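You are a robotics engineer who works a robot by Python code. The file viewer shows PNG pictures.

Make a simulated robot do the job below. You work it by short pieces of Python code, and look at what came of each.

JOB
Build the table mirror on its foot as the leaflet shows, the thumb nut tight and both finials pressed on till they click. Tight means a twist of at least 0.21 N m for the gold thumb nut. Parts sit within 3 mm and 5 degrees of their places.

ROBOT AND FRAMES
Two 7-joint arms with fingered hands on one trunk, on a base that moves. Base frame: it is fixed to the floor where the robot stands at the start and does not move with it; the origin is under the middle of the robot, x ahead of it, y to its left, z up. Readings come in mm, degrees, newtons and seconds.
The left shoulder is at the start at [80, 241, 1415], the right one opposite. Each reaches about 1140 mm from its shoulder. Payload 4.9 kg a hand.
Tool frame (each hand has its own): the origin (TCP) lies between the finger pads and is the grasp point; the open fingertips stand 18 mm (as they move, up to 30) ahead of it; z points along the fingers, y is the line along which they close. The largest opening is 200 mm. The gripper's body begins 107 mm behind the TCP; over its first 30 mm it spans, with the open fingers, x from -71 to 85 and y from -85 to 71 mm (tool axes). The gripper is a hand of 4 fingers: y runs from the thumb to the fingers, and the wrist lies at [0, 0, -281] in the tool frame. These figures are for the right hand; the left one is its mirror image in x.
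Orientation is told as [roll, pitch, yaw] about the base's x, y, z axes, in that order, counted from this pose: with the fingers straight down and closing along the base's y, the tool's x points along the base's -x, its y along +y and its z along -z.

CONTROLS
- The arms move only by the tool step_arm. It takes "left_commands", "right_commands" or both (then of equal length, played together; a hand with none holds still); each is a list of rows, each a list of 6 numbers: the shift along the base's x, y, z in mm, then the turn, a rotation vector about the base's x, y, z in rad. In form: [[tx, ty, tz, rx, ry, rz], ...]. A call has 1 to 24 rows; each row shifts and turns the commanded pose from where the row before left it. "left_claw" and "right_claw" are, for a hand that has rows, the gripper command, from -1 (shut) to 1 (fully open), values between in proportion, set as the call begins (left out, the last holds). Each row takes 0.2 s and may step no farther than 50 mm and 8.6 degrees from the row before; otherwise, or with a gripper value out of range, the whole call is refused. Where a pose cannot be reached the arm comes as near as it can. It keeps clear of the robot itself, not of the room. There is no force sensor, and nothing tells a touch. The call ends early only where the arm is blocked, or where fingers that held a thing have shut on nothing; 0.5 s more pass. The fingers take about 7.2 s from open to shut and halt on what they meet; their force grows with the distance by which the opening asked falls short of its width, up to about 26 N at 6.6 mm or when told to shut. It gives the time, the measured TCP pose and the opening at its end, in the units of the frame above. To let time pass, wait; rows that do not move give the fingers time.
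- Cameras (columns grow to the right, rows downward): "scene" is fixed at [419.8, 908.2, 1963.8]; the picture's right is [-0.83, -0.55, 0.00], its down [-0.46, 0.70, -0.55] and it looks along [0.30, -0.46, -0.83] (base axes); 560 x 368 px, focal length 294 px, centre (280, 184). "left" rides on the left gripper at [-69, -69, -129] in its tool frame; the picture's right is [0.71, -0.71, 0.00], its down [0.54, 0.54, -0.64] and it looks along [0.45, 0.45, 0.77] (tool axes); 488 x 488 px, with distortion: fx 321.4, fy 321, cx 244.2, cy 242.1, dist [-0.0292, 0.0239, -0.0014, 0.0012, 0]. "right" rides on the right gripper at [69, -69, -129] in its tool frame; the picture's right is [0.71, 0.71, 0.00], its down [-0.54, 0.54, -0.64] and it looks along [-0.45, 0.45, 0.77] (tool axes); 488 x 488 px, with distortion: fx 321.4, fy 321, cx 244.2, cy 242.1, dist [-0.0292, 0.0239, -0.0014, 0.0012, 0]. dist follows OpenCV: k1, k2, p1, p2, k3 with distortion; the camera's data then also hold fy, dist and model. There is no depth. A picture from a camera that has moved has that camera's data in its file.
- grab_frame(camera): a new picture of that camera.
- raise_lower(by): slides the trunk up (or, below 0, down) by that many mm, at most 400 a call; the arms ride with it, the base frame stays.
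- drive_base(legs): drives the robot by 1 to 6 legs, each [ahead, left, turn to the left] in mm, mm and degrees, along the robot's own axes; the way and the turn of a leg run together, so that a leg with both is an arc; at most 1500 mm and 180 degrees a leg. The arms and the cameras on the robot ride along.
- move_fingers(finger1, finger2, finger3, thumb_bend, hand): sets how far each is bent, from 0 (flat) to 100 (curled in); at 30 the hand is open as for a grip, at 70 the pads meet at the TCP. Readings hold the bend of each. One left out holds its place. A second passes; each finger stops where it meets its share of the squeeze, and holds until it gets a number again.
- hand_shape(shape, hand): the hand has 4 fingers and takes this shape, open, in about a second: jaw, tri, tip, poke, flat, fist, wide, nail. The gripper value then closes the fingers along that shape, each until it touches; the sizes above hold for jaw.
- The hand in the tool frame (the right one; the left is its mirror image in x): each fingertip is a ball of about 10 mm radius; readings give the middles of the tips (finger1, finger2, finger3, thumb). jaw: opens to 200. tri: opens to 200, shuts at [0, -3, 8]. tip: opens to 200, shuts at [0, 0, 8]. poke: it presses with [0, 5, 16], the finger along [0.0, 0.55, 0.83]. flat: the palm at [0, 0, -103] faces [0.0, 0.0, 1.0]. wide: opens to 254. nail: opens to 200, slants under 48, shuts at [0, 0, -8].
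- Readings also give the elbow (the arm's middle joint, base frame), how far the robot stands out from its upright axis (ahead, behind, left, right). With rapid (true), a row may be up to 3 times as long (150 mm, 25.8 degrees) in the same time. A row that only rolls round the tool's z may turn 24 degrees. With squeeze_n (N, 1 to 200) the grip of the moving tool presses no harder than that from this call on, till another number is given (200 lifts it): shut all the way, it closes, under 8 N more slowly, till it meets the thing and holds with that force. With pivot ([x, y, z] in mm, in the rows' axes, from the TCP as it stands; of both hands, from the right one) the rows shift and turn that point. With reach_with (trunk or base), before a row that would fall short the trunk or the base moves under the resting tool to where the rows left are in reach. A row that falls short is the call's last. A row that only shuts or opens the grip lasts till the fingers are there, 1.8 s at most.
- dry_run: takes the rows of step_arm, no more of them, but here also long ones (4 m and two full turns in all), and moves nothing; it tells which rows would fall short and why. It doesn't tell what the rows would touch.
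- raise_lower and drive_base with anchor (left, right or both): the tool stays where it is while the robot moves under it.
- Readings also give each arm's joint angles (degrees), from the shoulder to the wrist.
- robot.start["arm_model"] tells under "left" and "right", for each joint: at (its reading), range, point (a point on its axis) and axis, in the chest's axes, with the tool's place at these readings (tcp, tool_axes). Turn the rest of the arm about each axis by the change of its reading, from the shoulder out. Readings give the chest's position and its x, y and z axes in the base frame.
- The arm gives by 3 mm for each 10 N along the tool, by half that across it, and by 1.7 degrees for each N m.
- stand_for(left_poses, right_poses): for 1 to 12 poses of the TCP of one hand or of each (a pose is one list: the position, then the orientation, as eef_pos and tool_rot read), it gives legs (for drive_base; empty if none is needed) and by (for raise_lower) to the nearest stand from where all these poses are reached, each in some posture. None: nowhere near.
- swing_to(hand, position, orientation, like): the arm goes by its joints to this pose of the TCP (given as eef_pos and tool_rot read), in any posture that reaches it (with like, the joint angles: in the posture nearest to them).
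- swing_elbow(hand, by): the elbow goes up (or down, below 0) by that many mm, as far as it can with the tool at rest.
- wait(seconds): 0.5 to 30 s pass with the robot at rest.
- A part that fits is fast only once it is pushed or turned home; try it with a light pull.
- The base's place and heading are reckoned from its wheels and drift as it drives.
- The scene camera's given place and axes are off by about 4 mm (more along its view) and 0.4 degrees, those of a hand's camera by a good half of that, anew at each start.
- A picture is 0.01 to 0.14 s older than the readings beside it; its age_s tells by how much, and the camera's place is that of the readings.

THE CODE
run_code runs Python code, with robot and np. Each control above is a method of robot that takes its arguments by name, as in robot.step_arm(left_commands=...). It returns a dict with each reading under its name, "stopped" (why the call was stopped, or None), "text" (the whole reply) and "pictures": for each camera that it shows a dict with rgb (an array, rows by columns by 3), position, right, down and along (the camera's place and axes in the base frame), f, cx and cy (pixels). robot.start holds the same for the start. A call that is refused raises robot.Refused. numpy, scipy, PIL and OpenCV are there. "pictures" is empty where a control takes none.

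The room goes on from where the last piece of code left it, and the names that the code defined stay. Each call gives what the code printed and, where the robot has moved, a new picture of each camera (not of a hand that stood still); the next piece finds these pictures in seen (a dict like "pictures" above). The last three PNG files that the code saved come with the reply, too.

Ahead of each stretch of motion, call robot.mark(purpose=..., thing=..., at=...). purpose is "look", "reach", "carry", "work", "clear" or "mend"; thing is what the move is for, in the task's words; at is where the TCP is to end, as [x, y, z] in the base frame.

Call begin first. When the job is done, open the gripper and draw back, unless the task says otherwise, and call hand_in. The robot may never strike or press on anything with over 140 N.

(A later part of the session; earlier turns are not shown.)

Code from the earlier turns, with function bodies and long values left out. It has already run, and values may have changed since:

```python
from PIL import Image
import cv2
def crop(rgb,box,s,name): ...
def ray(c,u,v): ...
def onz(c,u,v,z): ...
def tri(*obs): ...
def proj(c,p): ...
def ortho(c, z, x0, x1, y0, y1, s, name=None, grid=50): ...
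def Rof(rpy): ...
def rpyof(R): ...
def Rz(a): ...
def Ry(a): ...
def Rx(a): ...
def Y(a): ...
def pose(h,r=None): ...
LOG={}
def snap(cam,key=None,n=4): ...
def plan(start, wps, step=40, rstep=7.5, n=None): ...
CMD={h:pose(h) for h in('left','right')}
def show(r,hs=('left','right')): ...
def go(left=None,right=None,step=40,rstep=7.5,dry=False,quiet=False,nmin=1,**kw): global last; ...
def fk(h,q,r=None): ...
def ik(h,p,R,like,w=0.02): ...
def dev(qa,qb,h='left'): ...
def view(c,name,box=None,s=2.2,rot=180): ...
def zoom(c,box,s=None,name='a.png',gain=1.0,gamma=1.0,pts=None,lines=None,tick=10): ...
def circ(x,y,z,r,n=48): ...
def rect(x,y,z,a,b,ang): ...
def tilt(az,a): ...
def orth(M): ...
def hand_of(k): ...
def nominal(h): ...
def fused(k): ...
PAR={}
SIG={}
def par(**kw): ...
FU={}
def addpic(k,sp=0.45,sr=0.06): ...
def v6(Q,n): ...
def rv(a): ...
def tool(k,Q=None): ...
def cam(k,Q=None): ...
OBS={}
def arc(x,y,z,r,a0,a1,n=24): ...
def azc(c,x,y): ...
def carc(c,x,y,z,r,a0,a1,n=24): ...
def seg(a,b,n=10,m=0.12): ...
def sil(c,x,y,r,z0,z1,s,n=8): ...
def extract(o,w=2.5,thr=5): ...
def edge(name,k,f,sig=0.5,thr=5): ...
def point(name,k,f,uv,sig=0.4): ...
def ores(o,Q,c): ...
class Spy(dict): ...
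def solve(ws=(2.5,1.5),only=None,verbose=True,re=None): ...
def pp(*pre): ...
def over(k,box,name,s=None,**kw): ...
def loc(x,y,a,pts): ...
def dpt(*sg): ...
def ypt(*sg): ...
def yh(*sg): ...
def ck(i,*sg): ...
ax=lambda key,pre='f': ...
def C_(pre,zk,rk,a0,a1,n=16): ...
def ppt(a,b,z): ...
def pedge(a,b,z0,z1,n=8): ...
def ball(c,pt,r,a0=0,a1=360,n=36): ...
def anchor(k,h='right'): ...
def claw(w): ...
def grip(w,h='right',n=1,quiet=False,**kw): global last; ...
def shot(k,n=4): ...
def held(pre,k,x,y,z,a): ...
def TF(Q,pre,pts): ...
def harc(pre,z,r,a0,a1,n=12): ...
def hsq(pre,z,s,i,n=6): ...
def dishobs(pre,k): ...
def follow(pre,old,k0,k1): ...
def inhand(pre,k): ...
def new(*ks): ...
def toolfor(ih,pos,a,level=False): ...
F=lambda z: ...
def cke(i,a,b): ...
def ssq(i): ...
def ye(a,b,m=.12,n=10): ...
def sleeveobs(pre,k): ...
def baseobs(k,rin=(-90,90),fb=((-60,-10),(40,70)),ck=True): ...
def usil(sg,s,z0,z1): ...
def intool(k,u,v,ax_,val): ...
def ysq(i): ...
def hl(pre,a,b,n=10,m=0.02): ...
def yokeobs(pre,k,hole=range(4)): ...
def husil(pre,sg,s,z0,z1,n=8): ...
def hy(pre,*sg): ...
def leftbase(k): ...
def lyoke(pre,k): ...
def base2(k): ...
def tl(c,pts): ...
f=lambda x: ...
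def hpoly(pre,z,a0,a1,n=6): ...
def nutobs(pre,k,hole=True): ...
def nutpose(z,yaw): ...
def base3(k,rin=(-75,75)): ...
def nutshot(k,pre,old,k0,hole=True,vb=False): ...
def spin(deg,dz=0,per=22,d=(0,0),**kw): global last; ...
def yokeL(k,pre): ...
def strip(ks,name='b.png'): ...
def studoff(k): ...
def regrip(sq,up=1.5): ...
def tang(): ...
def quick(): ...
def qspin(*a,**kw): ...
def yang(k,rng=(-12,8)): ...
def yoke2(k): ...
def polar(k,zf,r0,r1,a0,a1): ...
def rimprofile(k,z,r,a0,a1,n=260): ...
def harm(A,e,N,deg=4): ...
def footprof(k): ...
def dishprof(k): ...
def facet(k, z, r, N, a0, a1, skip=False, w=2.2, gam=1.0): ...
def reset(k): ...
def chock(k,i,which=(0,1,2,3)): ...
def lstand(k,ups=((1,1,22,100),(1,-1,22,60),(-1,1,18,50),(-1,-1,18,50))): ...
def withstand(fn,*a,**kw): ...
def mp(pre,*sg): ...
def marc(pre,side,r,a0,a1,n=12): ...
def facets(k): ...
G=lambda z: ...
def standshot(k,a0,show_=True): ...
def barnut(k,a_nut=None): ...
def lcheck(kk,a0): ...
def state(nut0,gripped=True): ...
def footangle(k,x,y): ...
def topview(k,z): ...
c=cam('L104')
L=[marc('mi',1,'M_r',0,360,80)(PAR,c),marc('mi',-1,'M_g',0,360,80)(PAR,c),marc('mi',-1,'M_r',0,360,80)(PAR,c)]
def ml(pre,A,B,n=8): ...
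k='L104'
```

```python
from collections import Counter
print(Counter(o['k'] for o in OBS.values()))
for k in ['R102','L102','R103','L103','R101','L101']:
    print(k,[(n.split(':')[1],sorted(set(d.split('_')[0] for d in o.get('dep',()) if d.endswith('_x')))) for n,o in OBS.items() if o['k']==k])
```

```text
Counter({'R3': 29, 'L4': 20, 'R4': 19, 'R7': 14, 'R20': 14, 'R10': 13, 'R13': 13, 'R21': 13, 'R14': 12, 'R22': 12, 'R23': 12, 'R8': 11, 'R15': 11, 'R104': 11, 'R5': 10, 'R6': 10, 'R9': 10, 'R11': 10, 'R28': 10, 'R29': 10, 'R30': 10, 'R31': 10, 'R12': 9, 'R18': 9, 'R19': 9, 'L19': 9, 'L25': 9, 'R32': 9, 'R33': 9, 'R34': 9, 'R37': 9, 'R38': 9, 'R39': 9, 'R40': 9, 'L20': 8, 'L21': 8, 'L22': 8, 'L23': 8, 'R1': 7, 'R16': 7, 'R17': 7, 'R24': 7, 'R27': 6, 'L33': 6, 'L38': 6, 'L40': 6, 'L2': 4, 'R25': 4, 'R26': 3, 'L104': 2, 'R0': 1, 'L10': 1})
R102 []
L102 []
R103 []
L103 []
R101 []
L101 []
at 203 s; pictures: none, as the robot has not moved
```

```python
lstand('L104',ups=((1,1,22,60),(1,-1,22,45),(-1,1,18,40),(-1,-1,18,40)))
solve(ws=(3,2,1.5),verbose=new('R104','L104'),re=new('R104','L104'));pp('mi_','M_','st_','R104','L104','zt')
# which right pictures see an upright top
for k in LOG:
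    if k[0]=='R' and k in FU and int(k[1:])>=27:
        c=cam(k);uv=proj(c,TF(PAR,'st',[[0,91,124],[0,-91,124]]))
        d=(TF(PAR,'st',[[0,91,124],[0,-91,124]])-c['position'])@c['along']
        print(k,np.round(c['tp']),round(rpyof(c['tR'])[2]),np.round(uv).tolist(),np.round(d))
```

```text
R104:oL[7] +0.10/0.22; R104:oR[6] +0.34/0.99; R104:t1[8] -0.23/0.29; R104:t2[10] -0.04/0.16; R104:tg[8] +0.33/0.33; R104:pa[8] -0.40/0.40; R104:pb[8] +0.75/0.75; R104:pc[3] -0.52/0.84; R104:pe[6] +0.07/0.09; R104:qa[6] -0.02/0.02; R104:qe[4] +0.04/0.09; L104:mo[10] -0.09/0.14; L104:mo2[10] -0.41/0.72; L104:fbot[6] +0.05/0.09; L104:fbot2[6] -0.03/0.08; L104:u11[8] -0.06/0.11; L104:u1-1[8] +0.05/0.09; L104:u-11[8] +0.08/0.11; L104:u-1-1[8] -0.07/0.14; L104:b1[14] -0.02/0.10; L104:b3[6] +0.07/0.08
zt=893.40±0.48, st_x=639.90±0.84, st_y=413.36±1.00, st_z=957.02±0.62, st_a=-14.81±0.25, st_rx=-0.00±0.21, st_ry=0.00±0.29, mi_x=691.84±0.24, mi_y=97.10±0.24, mi_z=967.04±0.62, mi_a=3.60±0.09, mi_rx=0.08±0.22, mi_ry=-0.24±0.12, M_r=74.69±0.22, M_t=12.08±0.13, M_l=98.42±0.20, M_s=9.51±0.15, M_g=69.38±0.24, R104_0=-0.04±0.26, R104_1=0.51±0.29, R104_2=0.28±0.38, R104_3=0.03±0.06, R104_4=-0.02±0.06, R104_5=-0.01±0.05, L104_0=-0.14±0.42, L104_1=-0.07±0.44, L104_2=0.09±0.42, L104_3=-0.02±0.05, L104_4=-0.00±0.06, L104_5=-0.05±0.04
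R27 [874.  87. 912.] 100 [[-13.0, 725.0], [181.0, 724.0]] [293. 252.]
R28 [ 642.  413. 1007.] 167 [[-92.0, 177.0], [380.0, 436.0]] [ 61. 145.]
R29 [ 641.  415. 1001.] 167 [[-111.0, 191.0], [387.0, 451.0]] [ 55. 141.]
R30 [642. 415. 999.] 167 [[-125.0, 200.0], [388.0, 458.0]] [ 54. 139.]
R31 [642. 414. 995.] 167 [[-154.0, 213.0], [391.0, 470.0]] [ 50. 136.]
R32 [642. 414. 992.] 167 [[-172.0, 221.0], [393.0, 476.0]] [ 49. 134.]
R33 [642. 414. 991.] -9 [[386.0, 480.0], [-194.0, 181.0]] [133.  42.]
R34 [642. 414. 991.] -163 [[28.0, 50.0], [287.0, 495.0]] [ 33. 146.]
R35 [641. 414. 992.] -163 [[45.0, 45.0], [289.0, 491.0]] [ 33. 147.]
R36 [641. 415. 992.] 167 [[-169.0, 215.0], [395.0, 477.0]] [ 48. 133.]
R37 [642. 414. 991.] 167 [[-178.0, 222.0], [394.0, 479.0]] [ 48. 133.]
R38 [642. 415. 990.] -163 [[37.0, 57.0], [289.0, 495.0]] [ 33. 147.]
R39 [641. 415. 991.] 167 [[-171.0, 224.0], [397.0, 480.0]] [ 47. 133.]
R40 [642. 415. 990.] -163 [[30.0, 61.0], [288.0, 497.0]] [ 32. 146.]
R41 [642. 415. 991.] 171 [[-167.0, 207.0], [379.0, 482.0]] [ 45. 136.]
R42 [641. 414. 990.] 87 [[49.0, 467.0], [707.0, 300.0]] [120.  57.]
R43 [642. 414. 989.] 4 [[340.0, 493.0], [-129.0, 89.0]] [138.  34.]
R44 [641. 415. 989.] -80 [[658.0, 364.0], [-16.0, 456.0]] [ 67. 107.]
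R45 [641. 415. 989.] -163 [[25.0, 62.0], [289.0, 499.0]] [ 32. 145.]
R46 [641. 415. 988.] 169 [[-188.0, 228.0], [392.0, 488.0]] [ 44. 133.]
R47 [641. 415. 989.] 124 [[-92.0, 411.0], [574.0, 431.0]] [84. 92.]
R48 [642. 415. 988.] 104 [[-17.0, 451.0], [665.0, 378.0]] [103.  71.]
R49 [642. 414. 989.] 60 [[146.0, 492.0], [680.0, 121.0]] [138.  36.]
R50 [642. 414. 988.] 15 [[300.0, 500.0], [8.0, 28.0]] [142.  29.]
R51 [641. 413. 989.] -29 [[464.0, 471.0], [-199.0, 303.0]] [116.  57.]
R52 [641. 413. 989.] -37 [[492.0, 462.0], [-183.0, 344.0]] [109.  64.]
R53 [641. 415. 991.] -37 [[484.0, 452.0], [-176.0, 334.0]] [110.  67.]
R54 [641. 414. 988.] -23 [[439.0, 480.0], [-235.0, 276.0]] [120.  51.]
R55 [641. 414. 988.] -33 [[477.0, 470.0], [-209.0, 327.0]] [111.  59.]
R56 [641. 414. 989.] -43 [[513.0, 453.0], [-168.0, 365.0]] [103.  69.]
R57 [641. 415. 988.] -53 [[554.0, 439.0], [-129.0, 402.0]] [93. 80.]
R58 [641. 415. 988.] -62 [[591.0, 421.0], [-92.0, 427.0]] [84. 89.]
R59 [641. 417. 988.] -72 [[621.0, 392.0], [-52.0, 445.0]] [ 74. 100.]
R60 [ 641.  414. 1019.] -64 [[515.0, 312.0], [-11.0, 332.0]] [106. 114.]
R61 [642. 413. 973.] -52 [[610.0, 514.0], [-222.0, 481.0]] [82. 66.]
R62 [641. 414. 973.] -48 [[585.0, 517.0], [-242.0, 471.0]] [86. 63.]
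R63 [ 642.  414. 1066.] 132 [[38.0, 209.0], [425.0, 272.0]] [136. 159.]
R64 [641. 412. 991.] 51 [[176.0, 490.0], [549.0, 80.0]] [144.  35.]
R65 [642. 412. 990.] 51 [[178.0, 492.0], [565.0, 86.0]] [144.  35.]
R66 [642. 412. 991.] 64 [[130.0, 485.0], [657.0, 175.0]] [139.  42.]
R67 [642. 411. 991.] 78 [[82.0, 476.0], [679.0, 261.0]] [131.  52.]
R68 [639. 415. 997.] 92 [[33.0, 438.0], [652.0, 293.0]] [121.  65.]
R69 [643. 412. 988.] 52 [[175.0, 497.0], [593.0, 95.0]] [142.  33.]
R70 [642. 411. 988.] 69 [[114.0, 491.0], [700.0, 221.0]] [135.  42.]
R71 [642. 412. 987.] 72 [[102.0, 490.0], [714.0, 240.0]] [132.  44.]
R72 [643. 412. 987.] 75 [[92.0, 488.0], [721.0, 263.0]] [130.  47.]
R73 [646. 410. 990.] 81 [[80.0, 478.0], [688.0, 290.0]] [130.  54.]
R74 [643. 413. 997.] 81 [[80.0, 456.0], [658.0, 249.0]] [132.  57.]
R75 [641. 413. 989.] 74 [[92.0, 482.0], [710.0, 229.0]] [130.  46.]
R76 [641. 413. 989.] 89 [[39.0, 471.0], [701.0, 318.0]] [119.  57.]
R77 [642. 413. 989.] 103 [[-14.0, 453.0], [653.0, 379.0]] [106.  71.]
R78 [640. 415. 989.] 117 [[-69.0, 423.0], [608.0, 413.0]] [91. 83.]
R79 [639. 414. 989.] 141 [[-167.0, 354.0], [502.0, 459.0]] [ 67. 108.]
R80 [641. 413. 991.] 141 [[-150.0, 349.0], [491.0, 452.0]] [ 70. 111.]
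R81 [641. 414. 992.] 151 [[-173.0, 311.0], [453.0, 462.0]] [ 61. 121.]
R82 [642. 413. 990.] 153 [[-189.0, 307.0], [446.0, 469.0]] [ 58. 121.]
R83 [641. 413. 990.] 155 [[-195.0, 293.0], [438.0, 472.0]] [ 56. 123.]
R84 [641. 413. 991.] 157 [[-189.0, 282.0], [431.0, 469.0]] [ 56. 125.]
R85 [641. 413. 992.] 158 [[-192.0, 265.0], [422.0, 469.0]] [ 54. 127.]
R86 [641. 414. 990.] 145 [[-167.0, 338.0], [478.0, 462.0]] [ 65. 114.]
R87 [641. 414. 989.] 125 [[-103.0, 406.0], [565.0, 434.0]] [83. 93.]
R88 [641. 414. 989.] 105 [[-25.0, 447.0], [647.0, 386.0]] [103.  72.]
R89 [641. 413. 991.] 105 [[-19.0, 441.0], [633.0, 376.0]] [106.  74.]
R90 [643. 413. 992.] 158 [[-185.0, 275.0], [421.0, 471.0]] [ 56. 127.]
R91 [642. 413. 991.] 159 [[-195.0, 272.0], [418.0, 475.0]] [ 54. 127.]
R92 [640. 414. 990.] 142 [[-163.0, 348.0], [494.0, 454.0]] [ 67. 110.]
R93 [640. 414. 989.] 130 [[-126.0, 395.0], [547.0, 440.0]] [77. 97.]
R94 [640. 413. 989.] 122 [[-95.0, 415.0], [575.0, 423.0]] [86. 90.]
R95 [641. 414. 990.] 115 [[-63.0, 429.0], [604.0, 404.0]] [93. 83.]
R96 [641. 414. 990.] 109 [[-38.0, 441.0], [629.0, 385.0]] [99. 77.]
R97 [641. 414. 990.] 104 [[-19.0, 448.0], [650.0, 367.0]] [104.  72.]
R98 [640. 414. 990.] 99 [[-3.0, 455.0], [671.0, 351.0]] [108.  67.]
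R99 [641. 414. 990.] 93 [[23.0, 463.0], [690.0, 328.0]] [114.  62.]
R100 [641. 414. 990.] 88 [[43.0, 471.0], [711.0, 299.0]] [118.  57.]
R101 [641. 414. 990.] 84 [[56.0, 473.0], [714.0, 282.0]] [122.  54.]
R102 [640. 413. 990.] 80 [[71.0, 479.0], [713.0, 254.0]] [125.  50.]
R103 [640. 413. 991.] 79 [[75.0, 476.0], [702.0, 242.0]] [126.  50.]
R104 [ 692.   96. 1080.] 138 [[-1174.0, 213.0], [-135.0, 300.0]] [162. 198.]
at 203 s; pictures: none, as the robot has not moved
```

```python
ims=[Image.fromarray((np.clip(LOG[k]['rgb']/255.*1.3,0,1)**.7*255).astype(np.uint8)).resize((700,700),Image.LANCZOS) for k in ['R35','R63','R103','R18']]
W=Image.new('RGB',(1400,1400))
for i,m in enumerate(ims): W.paste(m,(700*(i%2),700*(i//2)))
W.save('a.png')
```

```text
at 203 s; pictures: a.png
```

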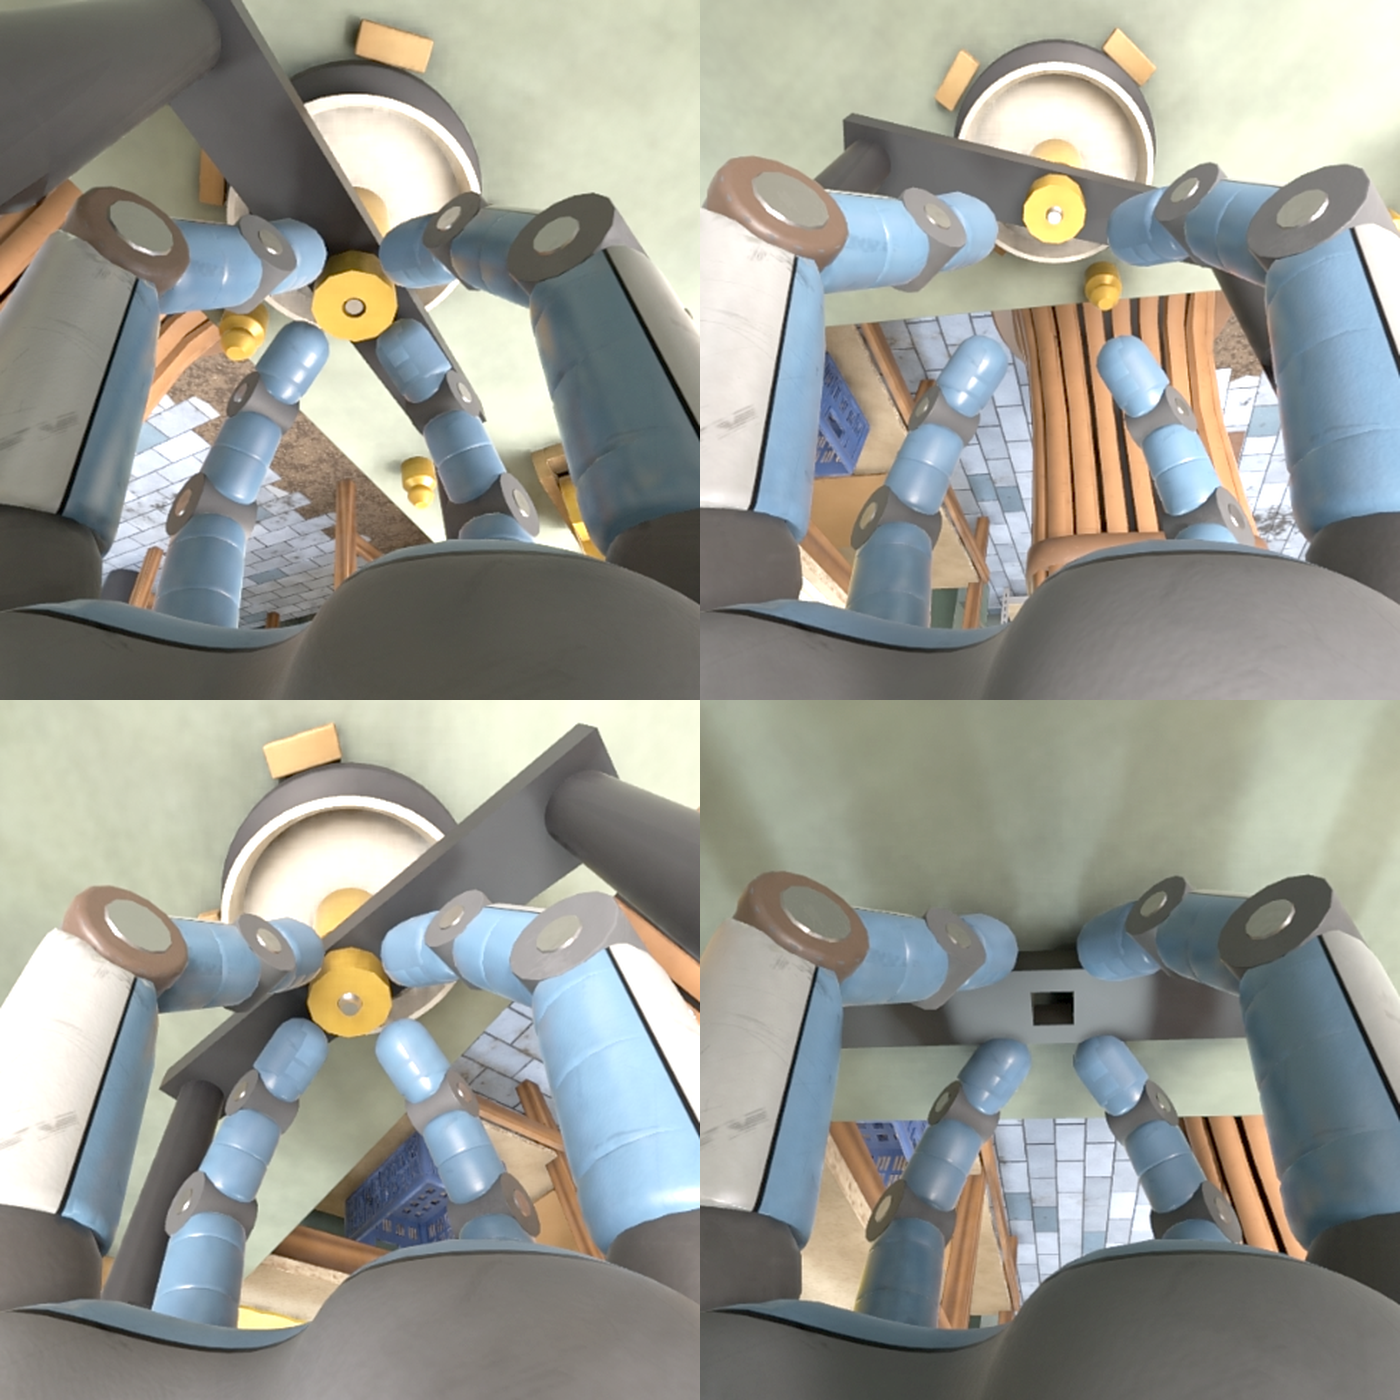

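```python
A=LOG['L103']['rgb'].astype(float);B=LOG['L104']['rgb'].astype(float)
D=np.clip(128+3*(A-B),0,255).astype(np.uint8)
Image.fromarray(D).crop((150,255,310,415)).resize((800,800),Image.BICUBIC).save('b.png')
tiles=[]
for k in ['R0','R1','R3','R4','R5','R16','R17','L2','L4','R24','R25']:
    if k not in FU: continue
    c=cam(k)
    for sg in(1,-1):
        P=np.array([PAR['y_x'],PAR['y_y'],PAR['zt']])+Rz(PAR['y_a'])@np.array([0,sg*91,117]) if int(k[1:])<20 else TF(PAR,'st',[[0,0,0]])[0]+Rz(3.6)@np.array([0,sg*91,117])
        d=(P-c['position'])@c['along'];u,v=proj(c,[P])[0]
        if d>0 and 0<u<488 and 0<v<488:
            h=max(8,int(22*321/d));print(k,sg,round(u),round(v),round(d))
            im=Image.fromarray((np.clip(c['rgb']/255.*1.5,0,1)**.7*255).astype(np.uint8)).crop((int(u-h),int(v-h),int(u+h),int(v+h))).resize((330,330),Image.BICUBIC)
            a=np.array(im);cv2.putText(a,f'{k} {sg}',(5,20),0,.7,(255,0,0),2);tiles.append(a)
W=Image.new('RGB',(330*4,330*((len(tiles)+3)//4)))
for i,m in enumerate(tiles): W.paste(Image.fromarray(m),(330*(i%4),330*(i//4)))
W.save('a.png')
```

```text
R3 1 165 431 648
R3 -1 208 398 549
R17 1 11 292 122
R17 -1 487 293 121
L2 1 292 230 392
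L2 -1 357 68 281
L4 1 456 244 306
L4 -1 311 297 428
at 203 s; pictures: b.png, a.png
```

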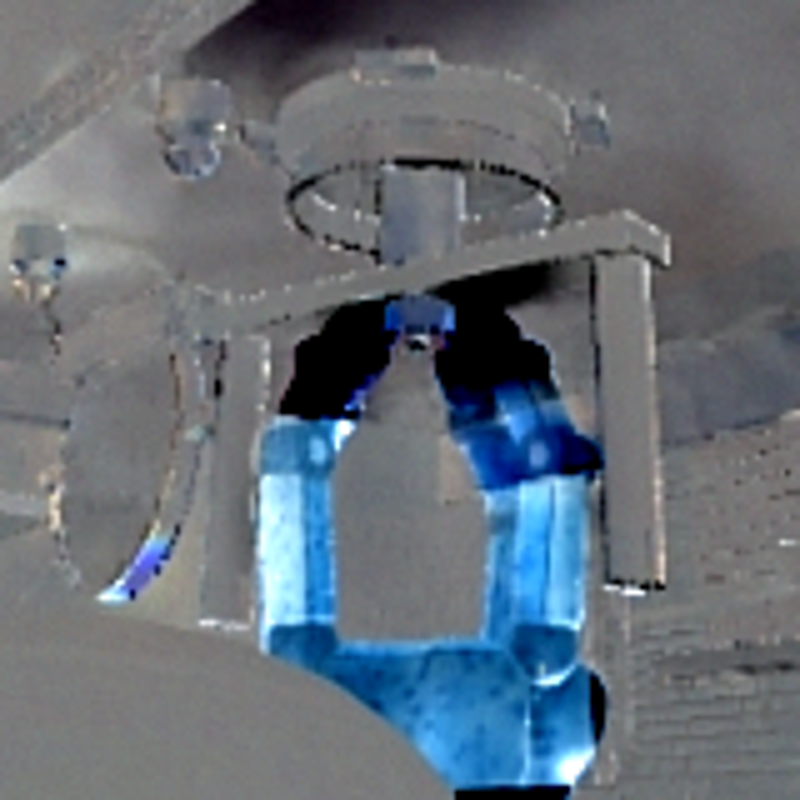

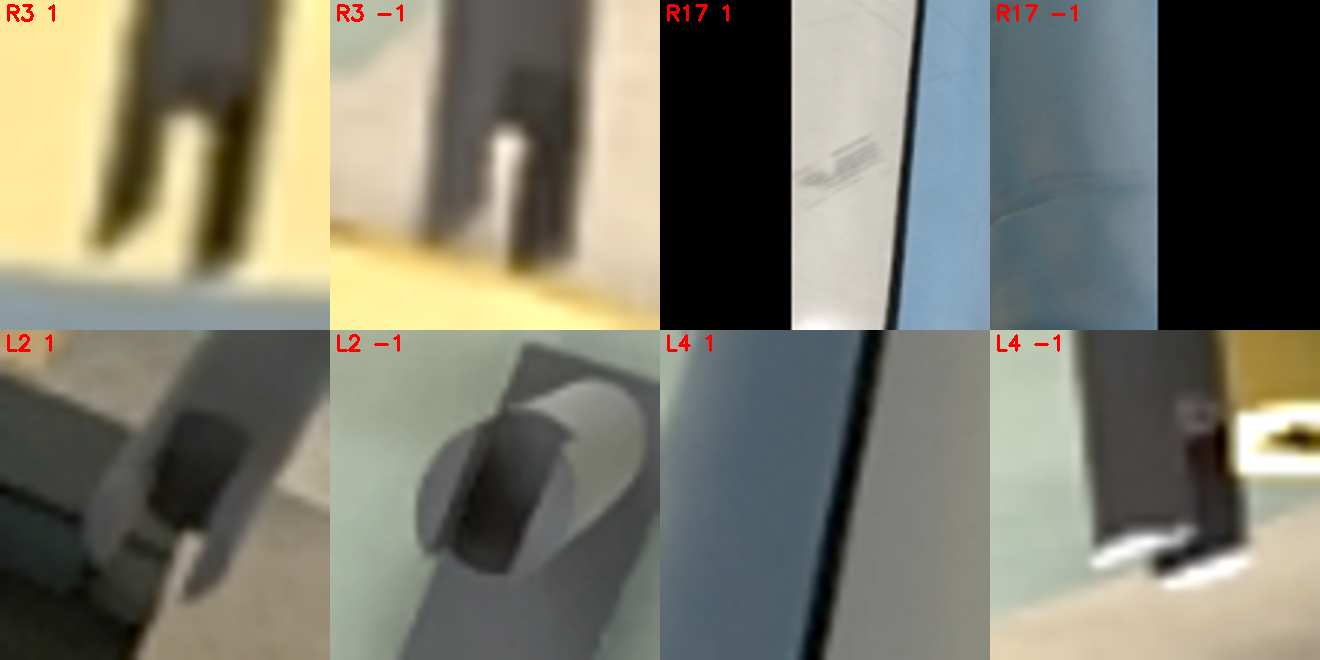

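```python
k='R103';c=cam(k);pre='st';PAR['st_x']=641;a=azc(c,PAR['st_x'],PAR['st_y']);print(a)
for i in range(4):
    if abs((PAR['c_a']+90*i-a+180)%360-180)<62: chock(k,i,(0,1))
m=(a-PAR[pre+'_a']+90)%180-90
edge('dr',k,C_(pre,'do_h','d_ri',max(-55,-m-60),min(55,-m+60),20),thr=2)
edge('e0',k,hl(pre,(1,-50,0),(1,-100,0)));edge('e1',k,hl(pre,(-1,-25,1),(-1,-70,1)));edge('e2',k,hl(pre,(1,62,0),(1,100,0)))
edge('e3',k,hl(pre,(-.8,-102.8,1),(.8,-102.8,1),6))
for s in(1,-1): edge(f'un{s}',k,husil(pre,-1,s,45,68));
edge('uf1',k,husil(pre,1,1,30,85));edge('uf-1',k,husil(pre,1,-1,30,85))
over(k,(0,0,488,430),'a.png',3,gain=1.3)
```

```text
-56.105888188948
at 203 s; pictures: a.png
```

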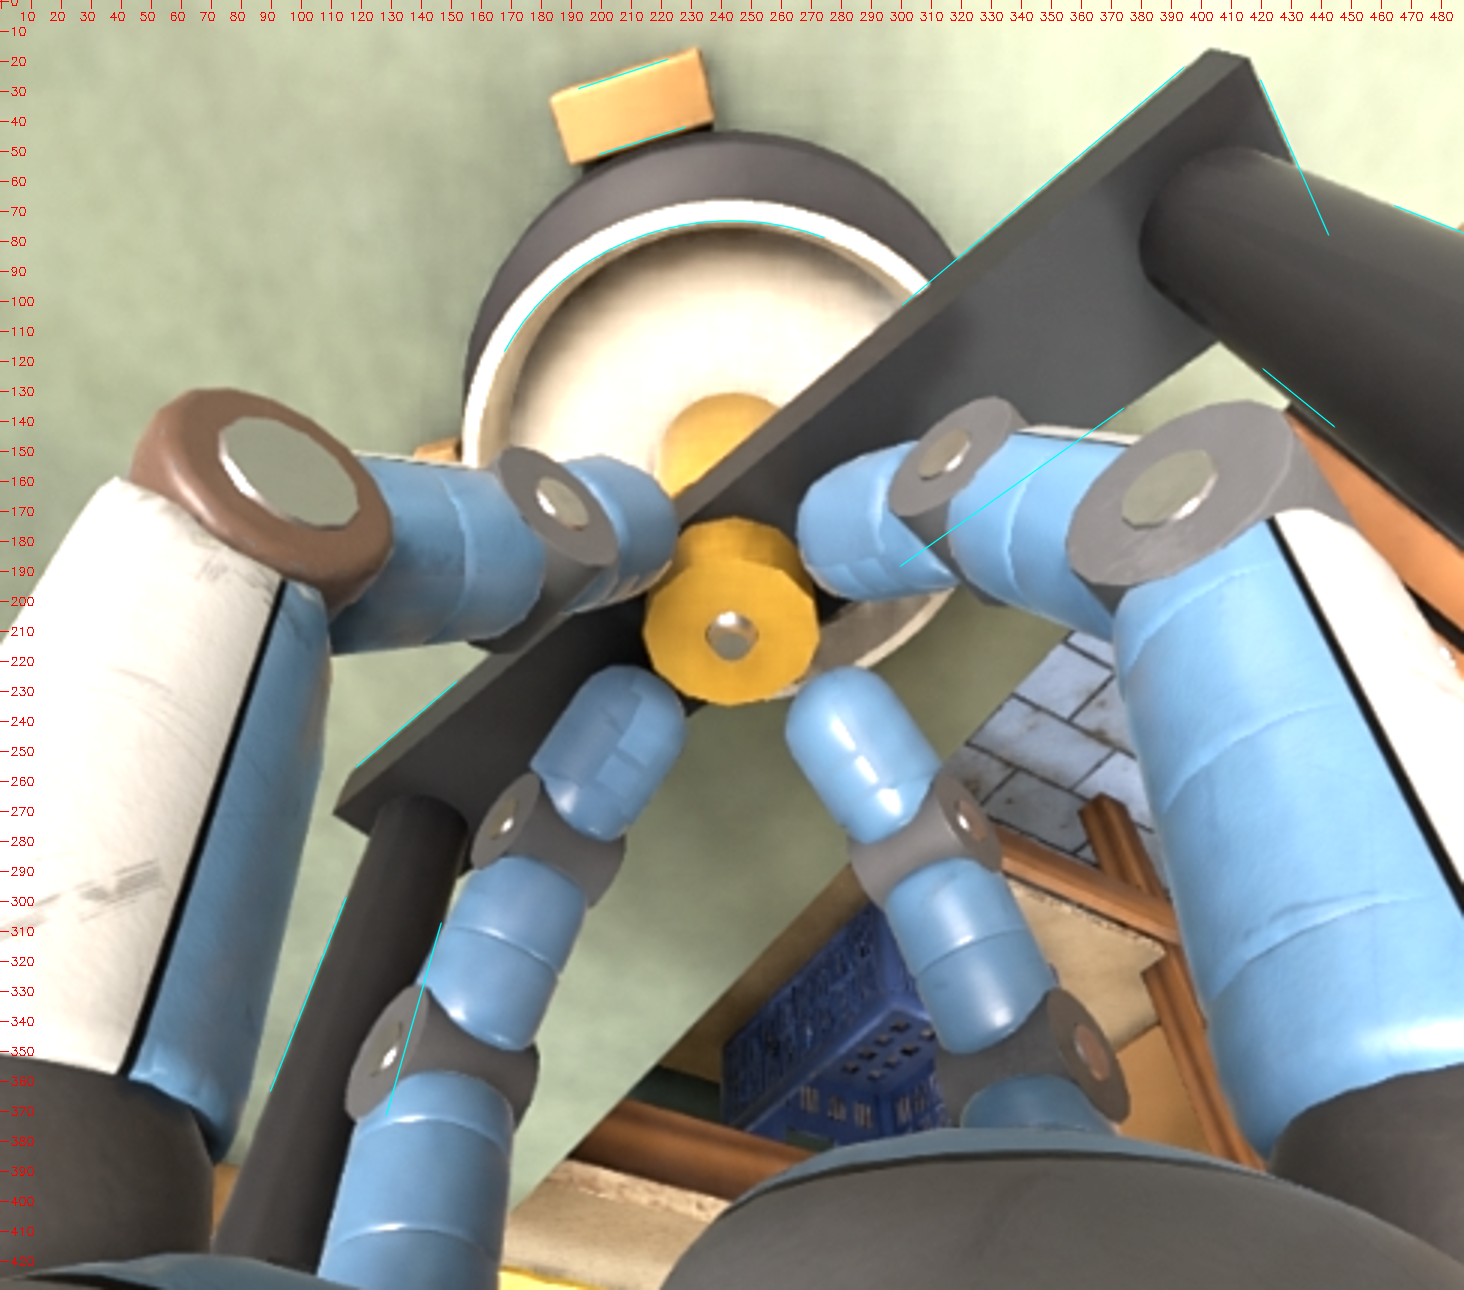

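```python
k='R103'
edge('e1',k,hl(pre,(-1,-72,1),(-1,-86,1),6));edge('e3',k,hl(pre,(.9,-102.8,1),(.15,-102.8,1),6))
uvs={s:proj(c,husil(pre,-1,s,45,68)(PAR,c))[0] for s in(1,-1)};print(uvs)
for s in(1,-1): edge(f'un{s}',k,husil(pre,-1,s,*( (30,55) if uvs[s][1]<100 else (42,52))))
for s in(1,-1):
    if proj(c,husil(pre,1,s,30,85)(PAR,c))[0][0]>130: del OBS[k+f':uf{s}']
edge('fo',k,C_(pre,None,'f_r',-20,20,6)) if False else None
solve(ws=(3,2,1.5),verbose=new('R103','L104'),re=new('R103','L104'));pp('mi_','M_','st_','R103','R104','L104','zt','y_u','u_r')
Mi=TF(PAR,'mi',[0,0,0])[0];ma=PAR['mi_a']+135;anchor('R104');print(Mi,ma,CMD['right'][0],rpyof(CMD['right'][1]))
S=TF(PAR,'st',[0,0,0])[0];sa=PAR['st_a']+135
go(right=[(Mi+[0,0,55],Y(ma)),(Mi+[0,0,100],Y(ma)),([685,180,1190],Y(ma-4)),([S[0],S[1]-100,1230],Y(sa)),([S[0],S[1],1200],Y(sa)),([S[0],S[1],1123],Y(sa))],dry=True)
```

```text
{1: array([420.46, 122.41]), -1: array([464.24,  68.01])}
L104:mo[10] +0.07/0.13; L104:mo2[8] -0.36/0.61; L104:fbot[6] +0.03/0.08; L104:fbot2[6] -0.04/0.09; L104:u11[8] +0.01/0.09; L104:u1-1[8] -0.03/0.09; L104:u-11[8] +0.09/0.12; L104:u-1-1[8] -0.24/0.27; L104:b1[14] +0.04/0.17; L104:b3[6] +0.02/0.07; R103:ck30[6] -0.52/0.54; R103:ck31[6] +0.33/0.40; R103:dr[20] -0.08/0.13; R103:e0[10] -0.20/0.21; R103:e1[6] -0.13/0.58; R103:e2[10] -0.04/0.08; R103:e3[6] -0.12/0.13; R103:un1[8] -0.55/0.55; R103:un-1[8] +0.49/0.51; R103:uf1[8] +0.10/0.12
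zt=893.39±0.48, y_u=90.98±0.11, y_ur=9.00±0.00, u_r=9.74±0.03, st_x=640.60±0.24, st_y=413.19±0.26, st_z=957.28±0.54, st_a=-14.73±0.09, st_rx=-0.20±0.13, st_ry=0.08±0.16, mi_x=691.95±0.24, mi_y=97.01±0.23, mi_z=967.26±0.61, mi_a=3.56±0.09, mi_rx=0.13±0.22, mi_ry=-0.21±0.11, M_r=74.69±0.21, M_t=12.08±0.13, M_l=98.40±0.20, M_s=9.51±0.15, M_g=69.39±0.24, R103_0=0.21±0.23, R103_1=-0.87±0.26, R103_2=-0.01±0.33, R103_3=0.01±0.06, R103_4=-0.01±0.06, R103_5=-0.01±0.06, R104_0=-0.05±0.26, R104_1=0.45±0.29, R104_2=0.30±0.37, R104_3=0.02±0.06, R104_4=-0.02±0.06, R104_5=-0.01±0.05, L104_0=0.05±0.40, L104_1=0.03±0.40, L104_2=0.19±0.38, L104_3=-0.03±0.05, L104_4=-0.02±0.05, L104_5=-0.03±0.04
[691.95  97.01 967.26] 138.56011754485124 [ 691.82   95.9  1080.21] [  0.09  -0.08 138.4 ]
17 every row is in reach
right fingertips at the last pose, as now bent (base frame): [[659.0, 384.0, 1114.0], [613.0, 397.0, 1114.0], [625.0, 443.0, 1114.0], [670.0, 430.0, 1114.0]]
at 203 s; pictures: scene
```

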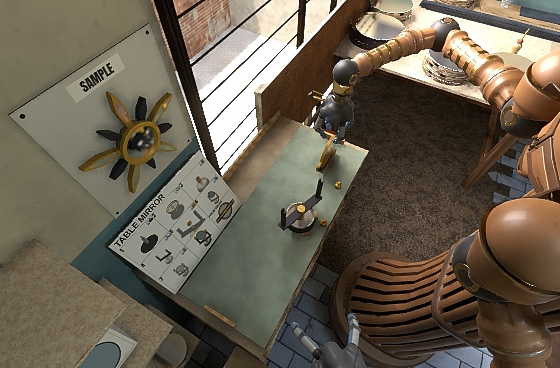

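```python
tgt=Mi+[0,0,54]
robot.mark(purpose='reach',thing='mirror',at=[float(v) for v in tgt])
go(right=[(tgt,Y(ma))],step=15)
c=shot('R105');view(c,'a.png',rot=0)
L=[marc('mi',1,'M_r',0,360,80)(PAR,c),marc('mi',1,'M_g',0,360,80)(PAR,c),marc('mi',-1,'M_r',0,180,40)(PAR,c)]
zoom(c,(60,60,430,400),3,'a.png',lines=L)
```

```text
t 203.9 stopped None
right [691.8, 99.3, 1019.9] [0.3, -0.1, 138.4] w 48.8 jaw [60.0, 61.0, 60.0, 60.0] 
   tips [[33.9, 0.6, 7.4], [0.2, 33.2, 7.8], [-34.1, 0.0, 7.7], [-0.2, -32.5, 7.7]] 
   q [51.2, 81.5, -99.2, 116.3, 78.4, -85.7, -162.1] elbow [486.7, -263.2, 1341.7] cmd [ 691.95   97.01 1021.26] [  0.     0.   138.56]
R105 fused [ 692.13   99.25 1020.46] [  0.21  -0.12 138.4 ]
at 204 s; pictures: scene, right, a.png
```

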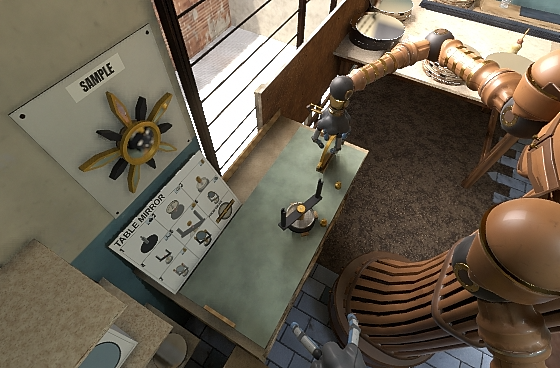

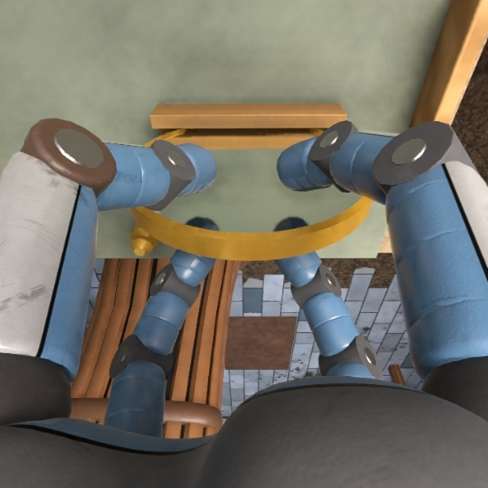

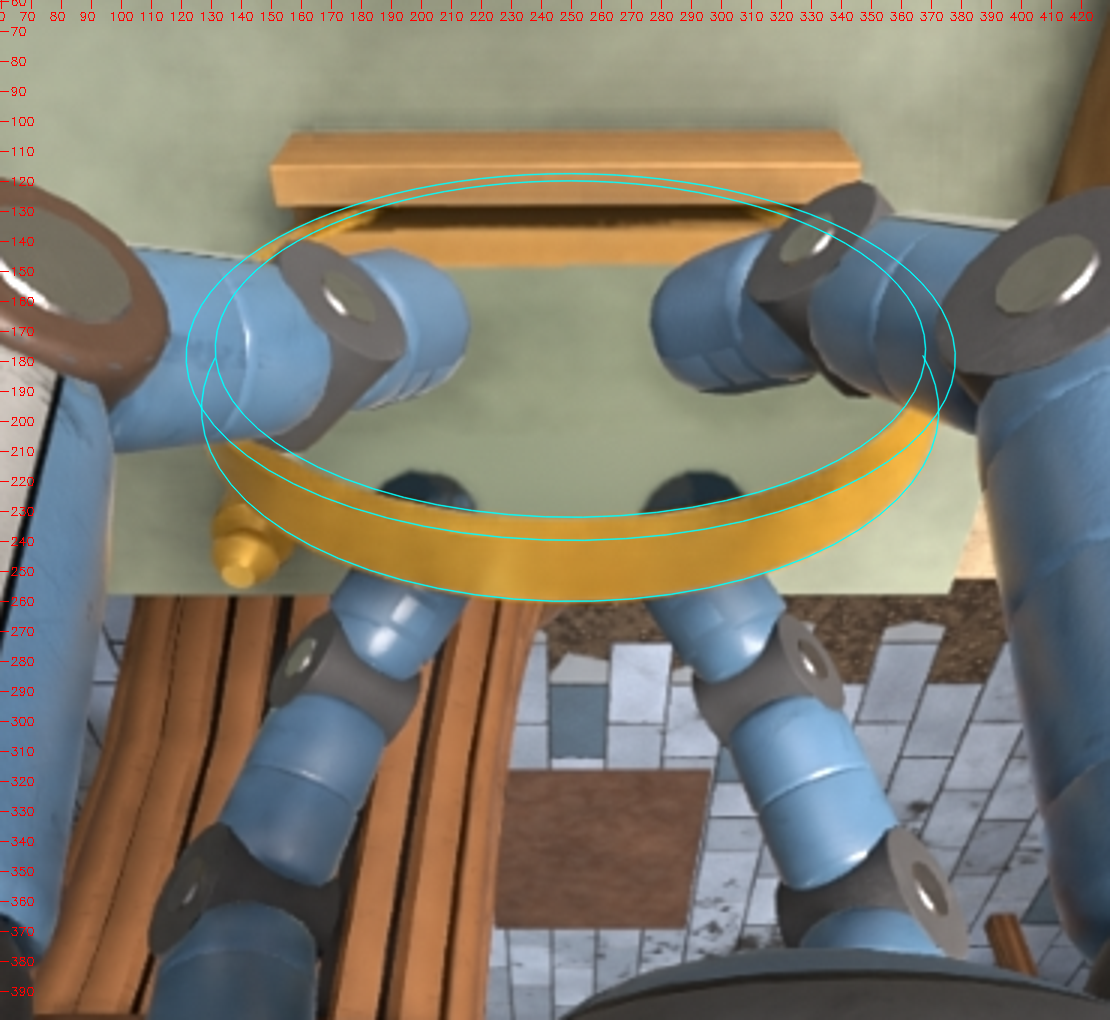

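```python
def mobs(pre,k):
    edge('t2',k,marc(pre,-1,'M_r',55,150,24));edge('tg',k,marc(pre,1,'M_g',84,98,6));edge('tg2',k,marc(pre,1,'M_g',42,56,6));edge('tg3',k,marc(pre,1,'M_g',122,150,8))
    edge('oL',k,marc(pre,1,'M_r',-40,-30,5))
mobs('mi','R105');solve(ws=(2,1.5),verbose=new('R105'),re=new('R105'));pp('mi_','M_','R105');print(tool('R105')[0])
robot.mark(purpose='reach',thing='mirror',at=[float(v) for v in tgt])
grip(0,squeeze_n=18)
c=shot('R106');shot('L106')
L=[marc('mi',1,'M_r',0,360,80)(PAR,c),marc('mi',1,'M_g',0,360,80)(PAR,c),marc('mi',-1,'M_r',0,180,40)(PAR,c)]
zoom(c,(60,60,430,400),3,'a.png',lines=L)
```

```text
R105:t2[24] +0.03/0.24; R105:tg[6] +0.35/0.36; R105:tg2[3] -0.24/0.26; R105:tg3[7] -0.51/0.59; R105:oL[5] +0.13/0.21
mi_x=691.84±0.23, mi_y=97.06±0.20, mi_z=967.21±0.59, mi_a=3.60±0.08, mi_rx=0.04±0.22, mi_ry=-0.11±0.10, M_r=74.72±0.18, M_t=12.15±0.12, M_l=98.41±0.20, M_s=9.53±0.15, M_g=69.77±0.19, R105_0=0.23±0.26, R105_1=-0.43±0.24, R105_2=-0.06±0.32, R105_3=-0.01±0.06, R105_4=-0.03±0.06, R105_5=-0.02±0.06
[ 692.36   98.83 1020.4 ]
t 206.7 stopped None
right [692.2, 99.2, 1019.4] [0.2, -0.1, 138.3] w 23.4 jaw [68.0, 67.0, 67.0, 65.0] 
   tips [[17.8, -2.5, 5.7], [-2.0, 18.8, 6.3], [-18.7, 1.7, 7.3], [-0.2, -17.7, 6.9]] 
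   q [51.2, 81.4, -99.2, 116.2, 78.3, -85.6, -162.1] elbow [489.2, -260.1, 1344.9] cmd [ 691.95   97.01 1021.26] [  0.     0.   138.56]
R106 fused [ 692.5    99.1  1020.01] [  0.14  -0.1  138.33]
L106 fused [ 337.68  791.38 1072.82] [ 14.63  14.   177.73]
at 207 s; pictures: scene, right, a.png
```

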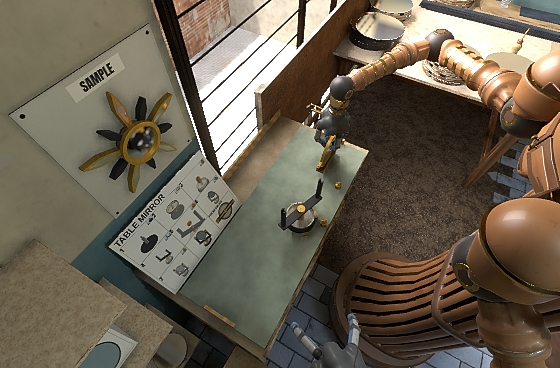

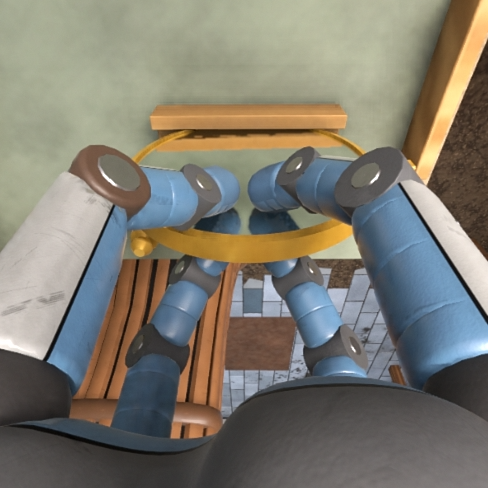

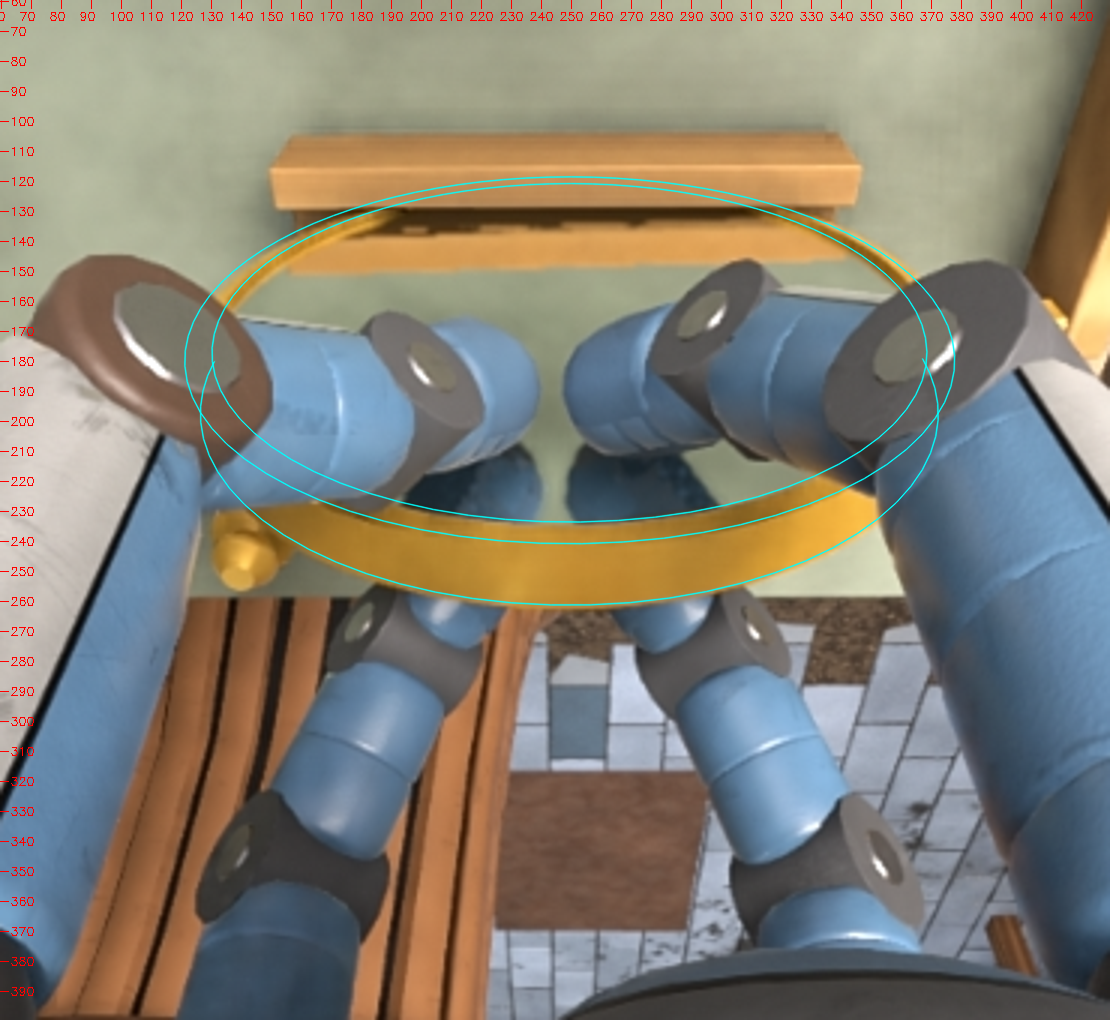

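```python
CMD['right']=(np.array([692.4,98.9,1020.3]),Y(138.4))
p0=CMD['right'][0]
robot.mark(purpose='carry',thing='mirror',at=[float(S[0]),float(S[1]),1121.0])
go(right=[(p0+[0,0,10],Y(138.4)),(p0+[0,0,30],Y(138.4)),(p0+[0,0,50],Y(138.4))],step=12)
c=shot('R107');cl=shot('L107');follow('m7','mi','R105','R107')
def mlines(pre,c):
    L=[marc(pre,1,'M_r',0,360,80)(PAR,c),marc(pre,1,'M_g',0,360,80)(PAR,c),marc(pre,-1,'M_r',0,360,80)(PAR,c)]
    for b in(1,-1):
        L.append(mp(pre,(1,b,1),(1,b,-1),(-1,b,-1),(-1,b,1),(1,b,1))(PAR,c))
        for a,t in((1,1),(1,-1),(-1,1),(-1,-1)): L.append(mp(pre,(a,b,t),(a,b*.76,t))(PAR,c))
    return L
zoom(c,(60,60,430,400),3,'a.png',lines=mlines('m7',c));zoom(cl,(140,300,230,390),10,'b.png',lines=mlines('m7',cl),gain=1.4)
```

```text
t 208.9 stopped None
right [692.8, 98.9, 1070.1] [0.2, -0.1, 138.4] w 23.4 jaw [68.0, 67.0, 67.0, 65.0] 
   tips [[16.8, -0.7, 6.6], [-2.0, 18.8, 6.3], [-19.2, 0.5, 7.5], [-0.2, -17.7, 6.9]] 
   q [51.2, 84.9, -94.9, 117.7, 83.2, -88.1, -161.5] elbow [490.9, -264.1, 1373.8] cmd [ 692.4   98.9 1070.3] [  0.    0.  138.4]
R107 fused [ 692.88   99.38 1070.23] [  0.18  -0.08 138.36]
L107 fused [ 337.73  791.38 1072.82] [ 14.63  14.   177.73]
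at 209 s; pictures: scene, right, a.png, b.png
```

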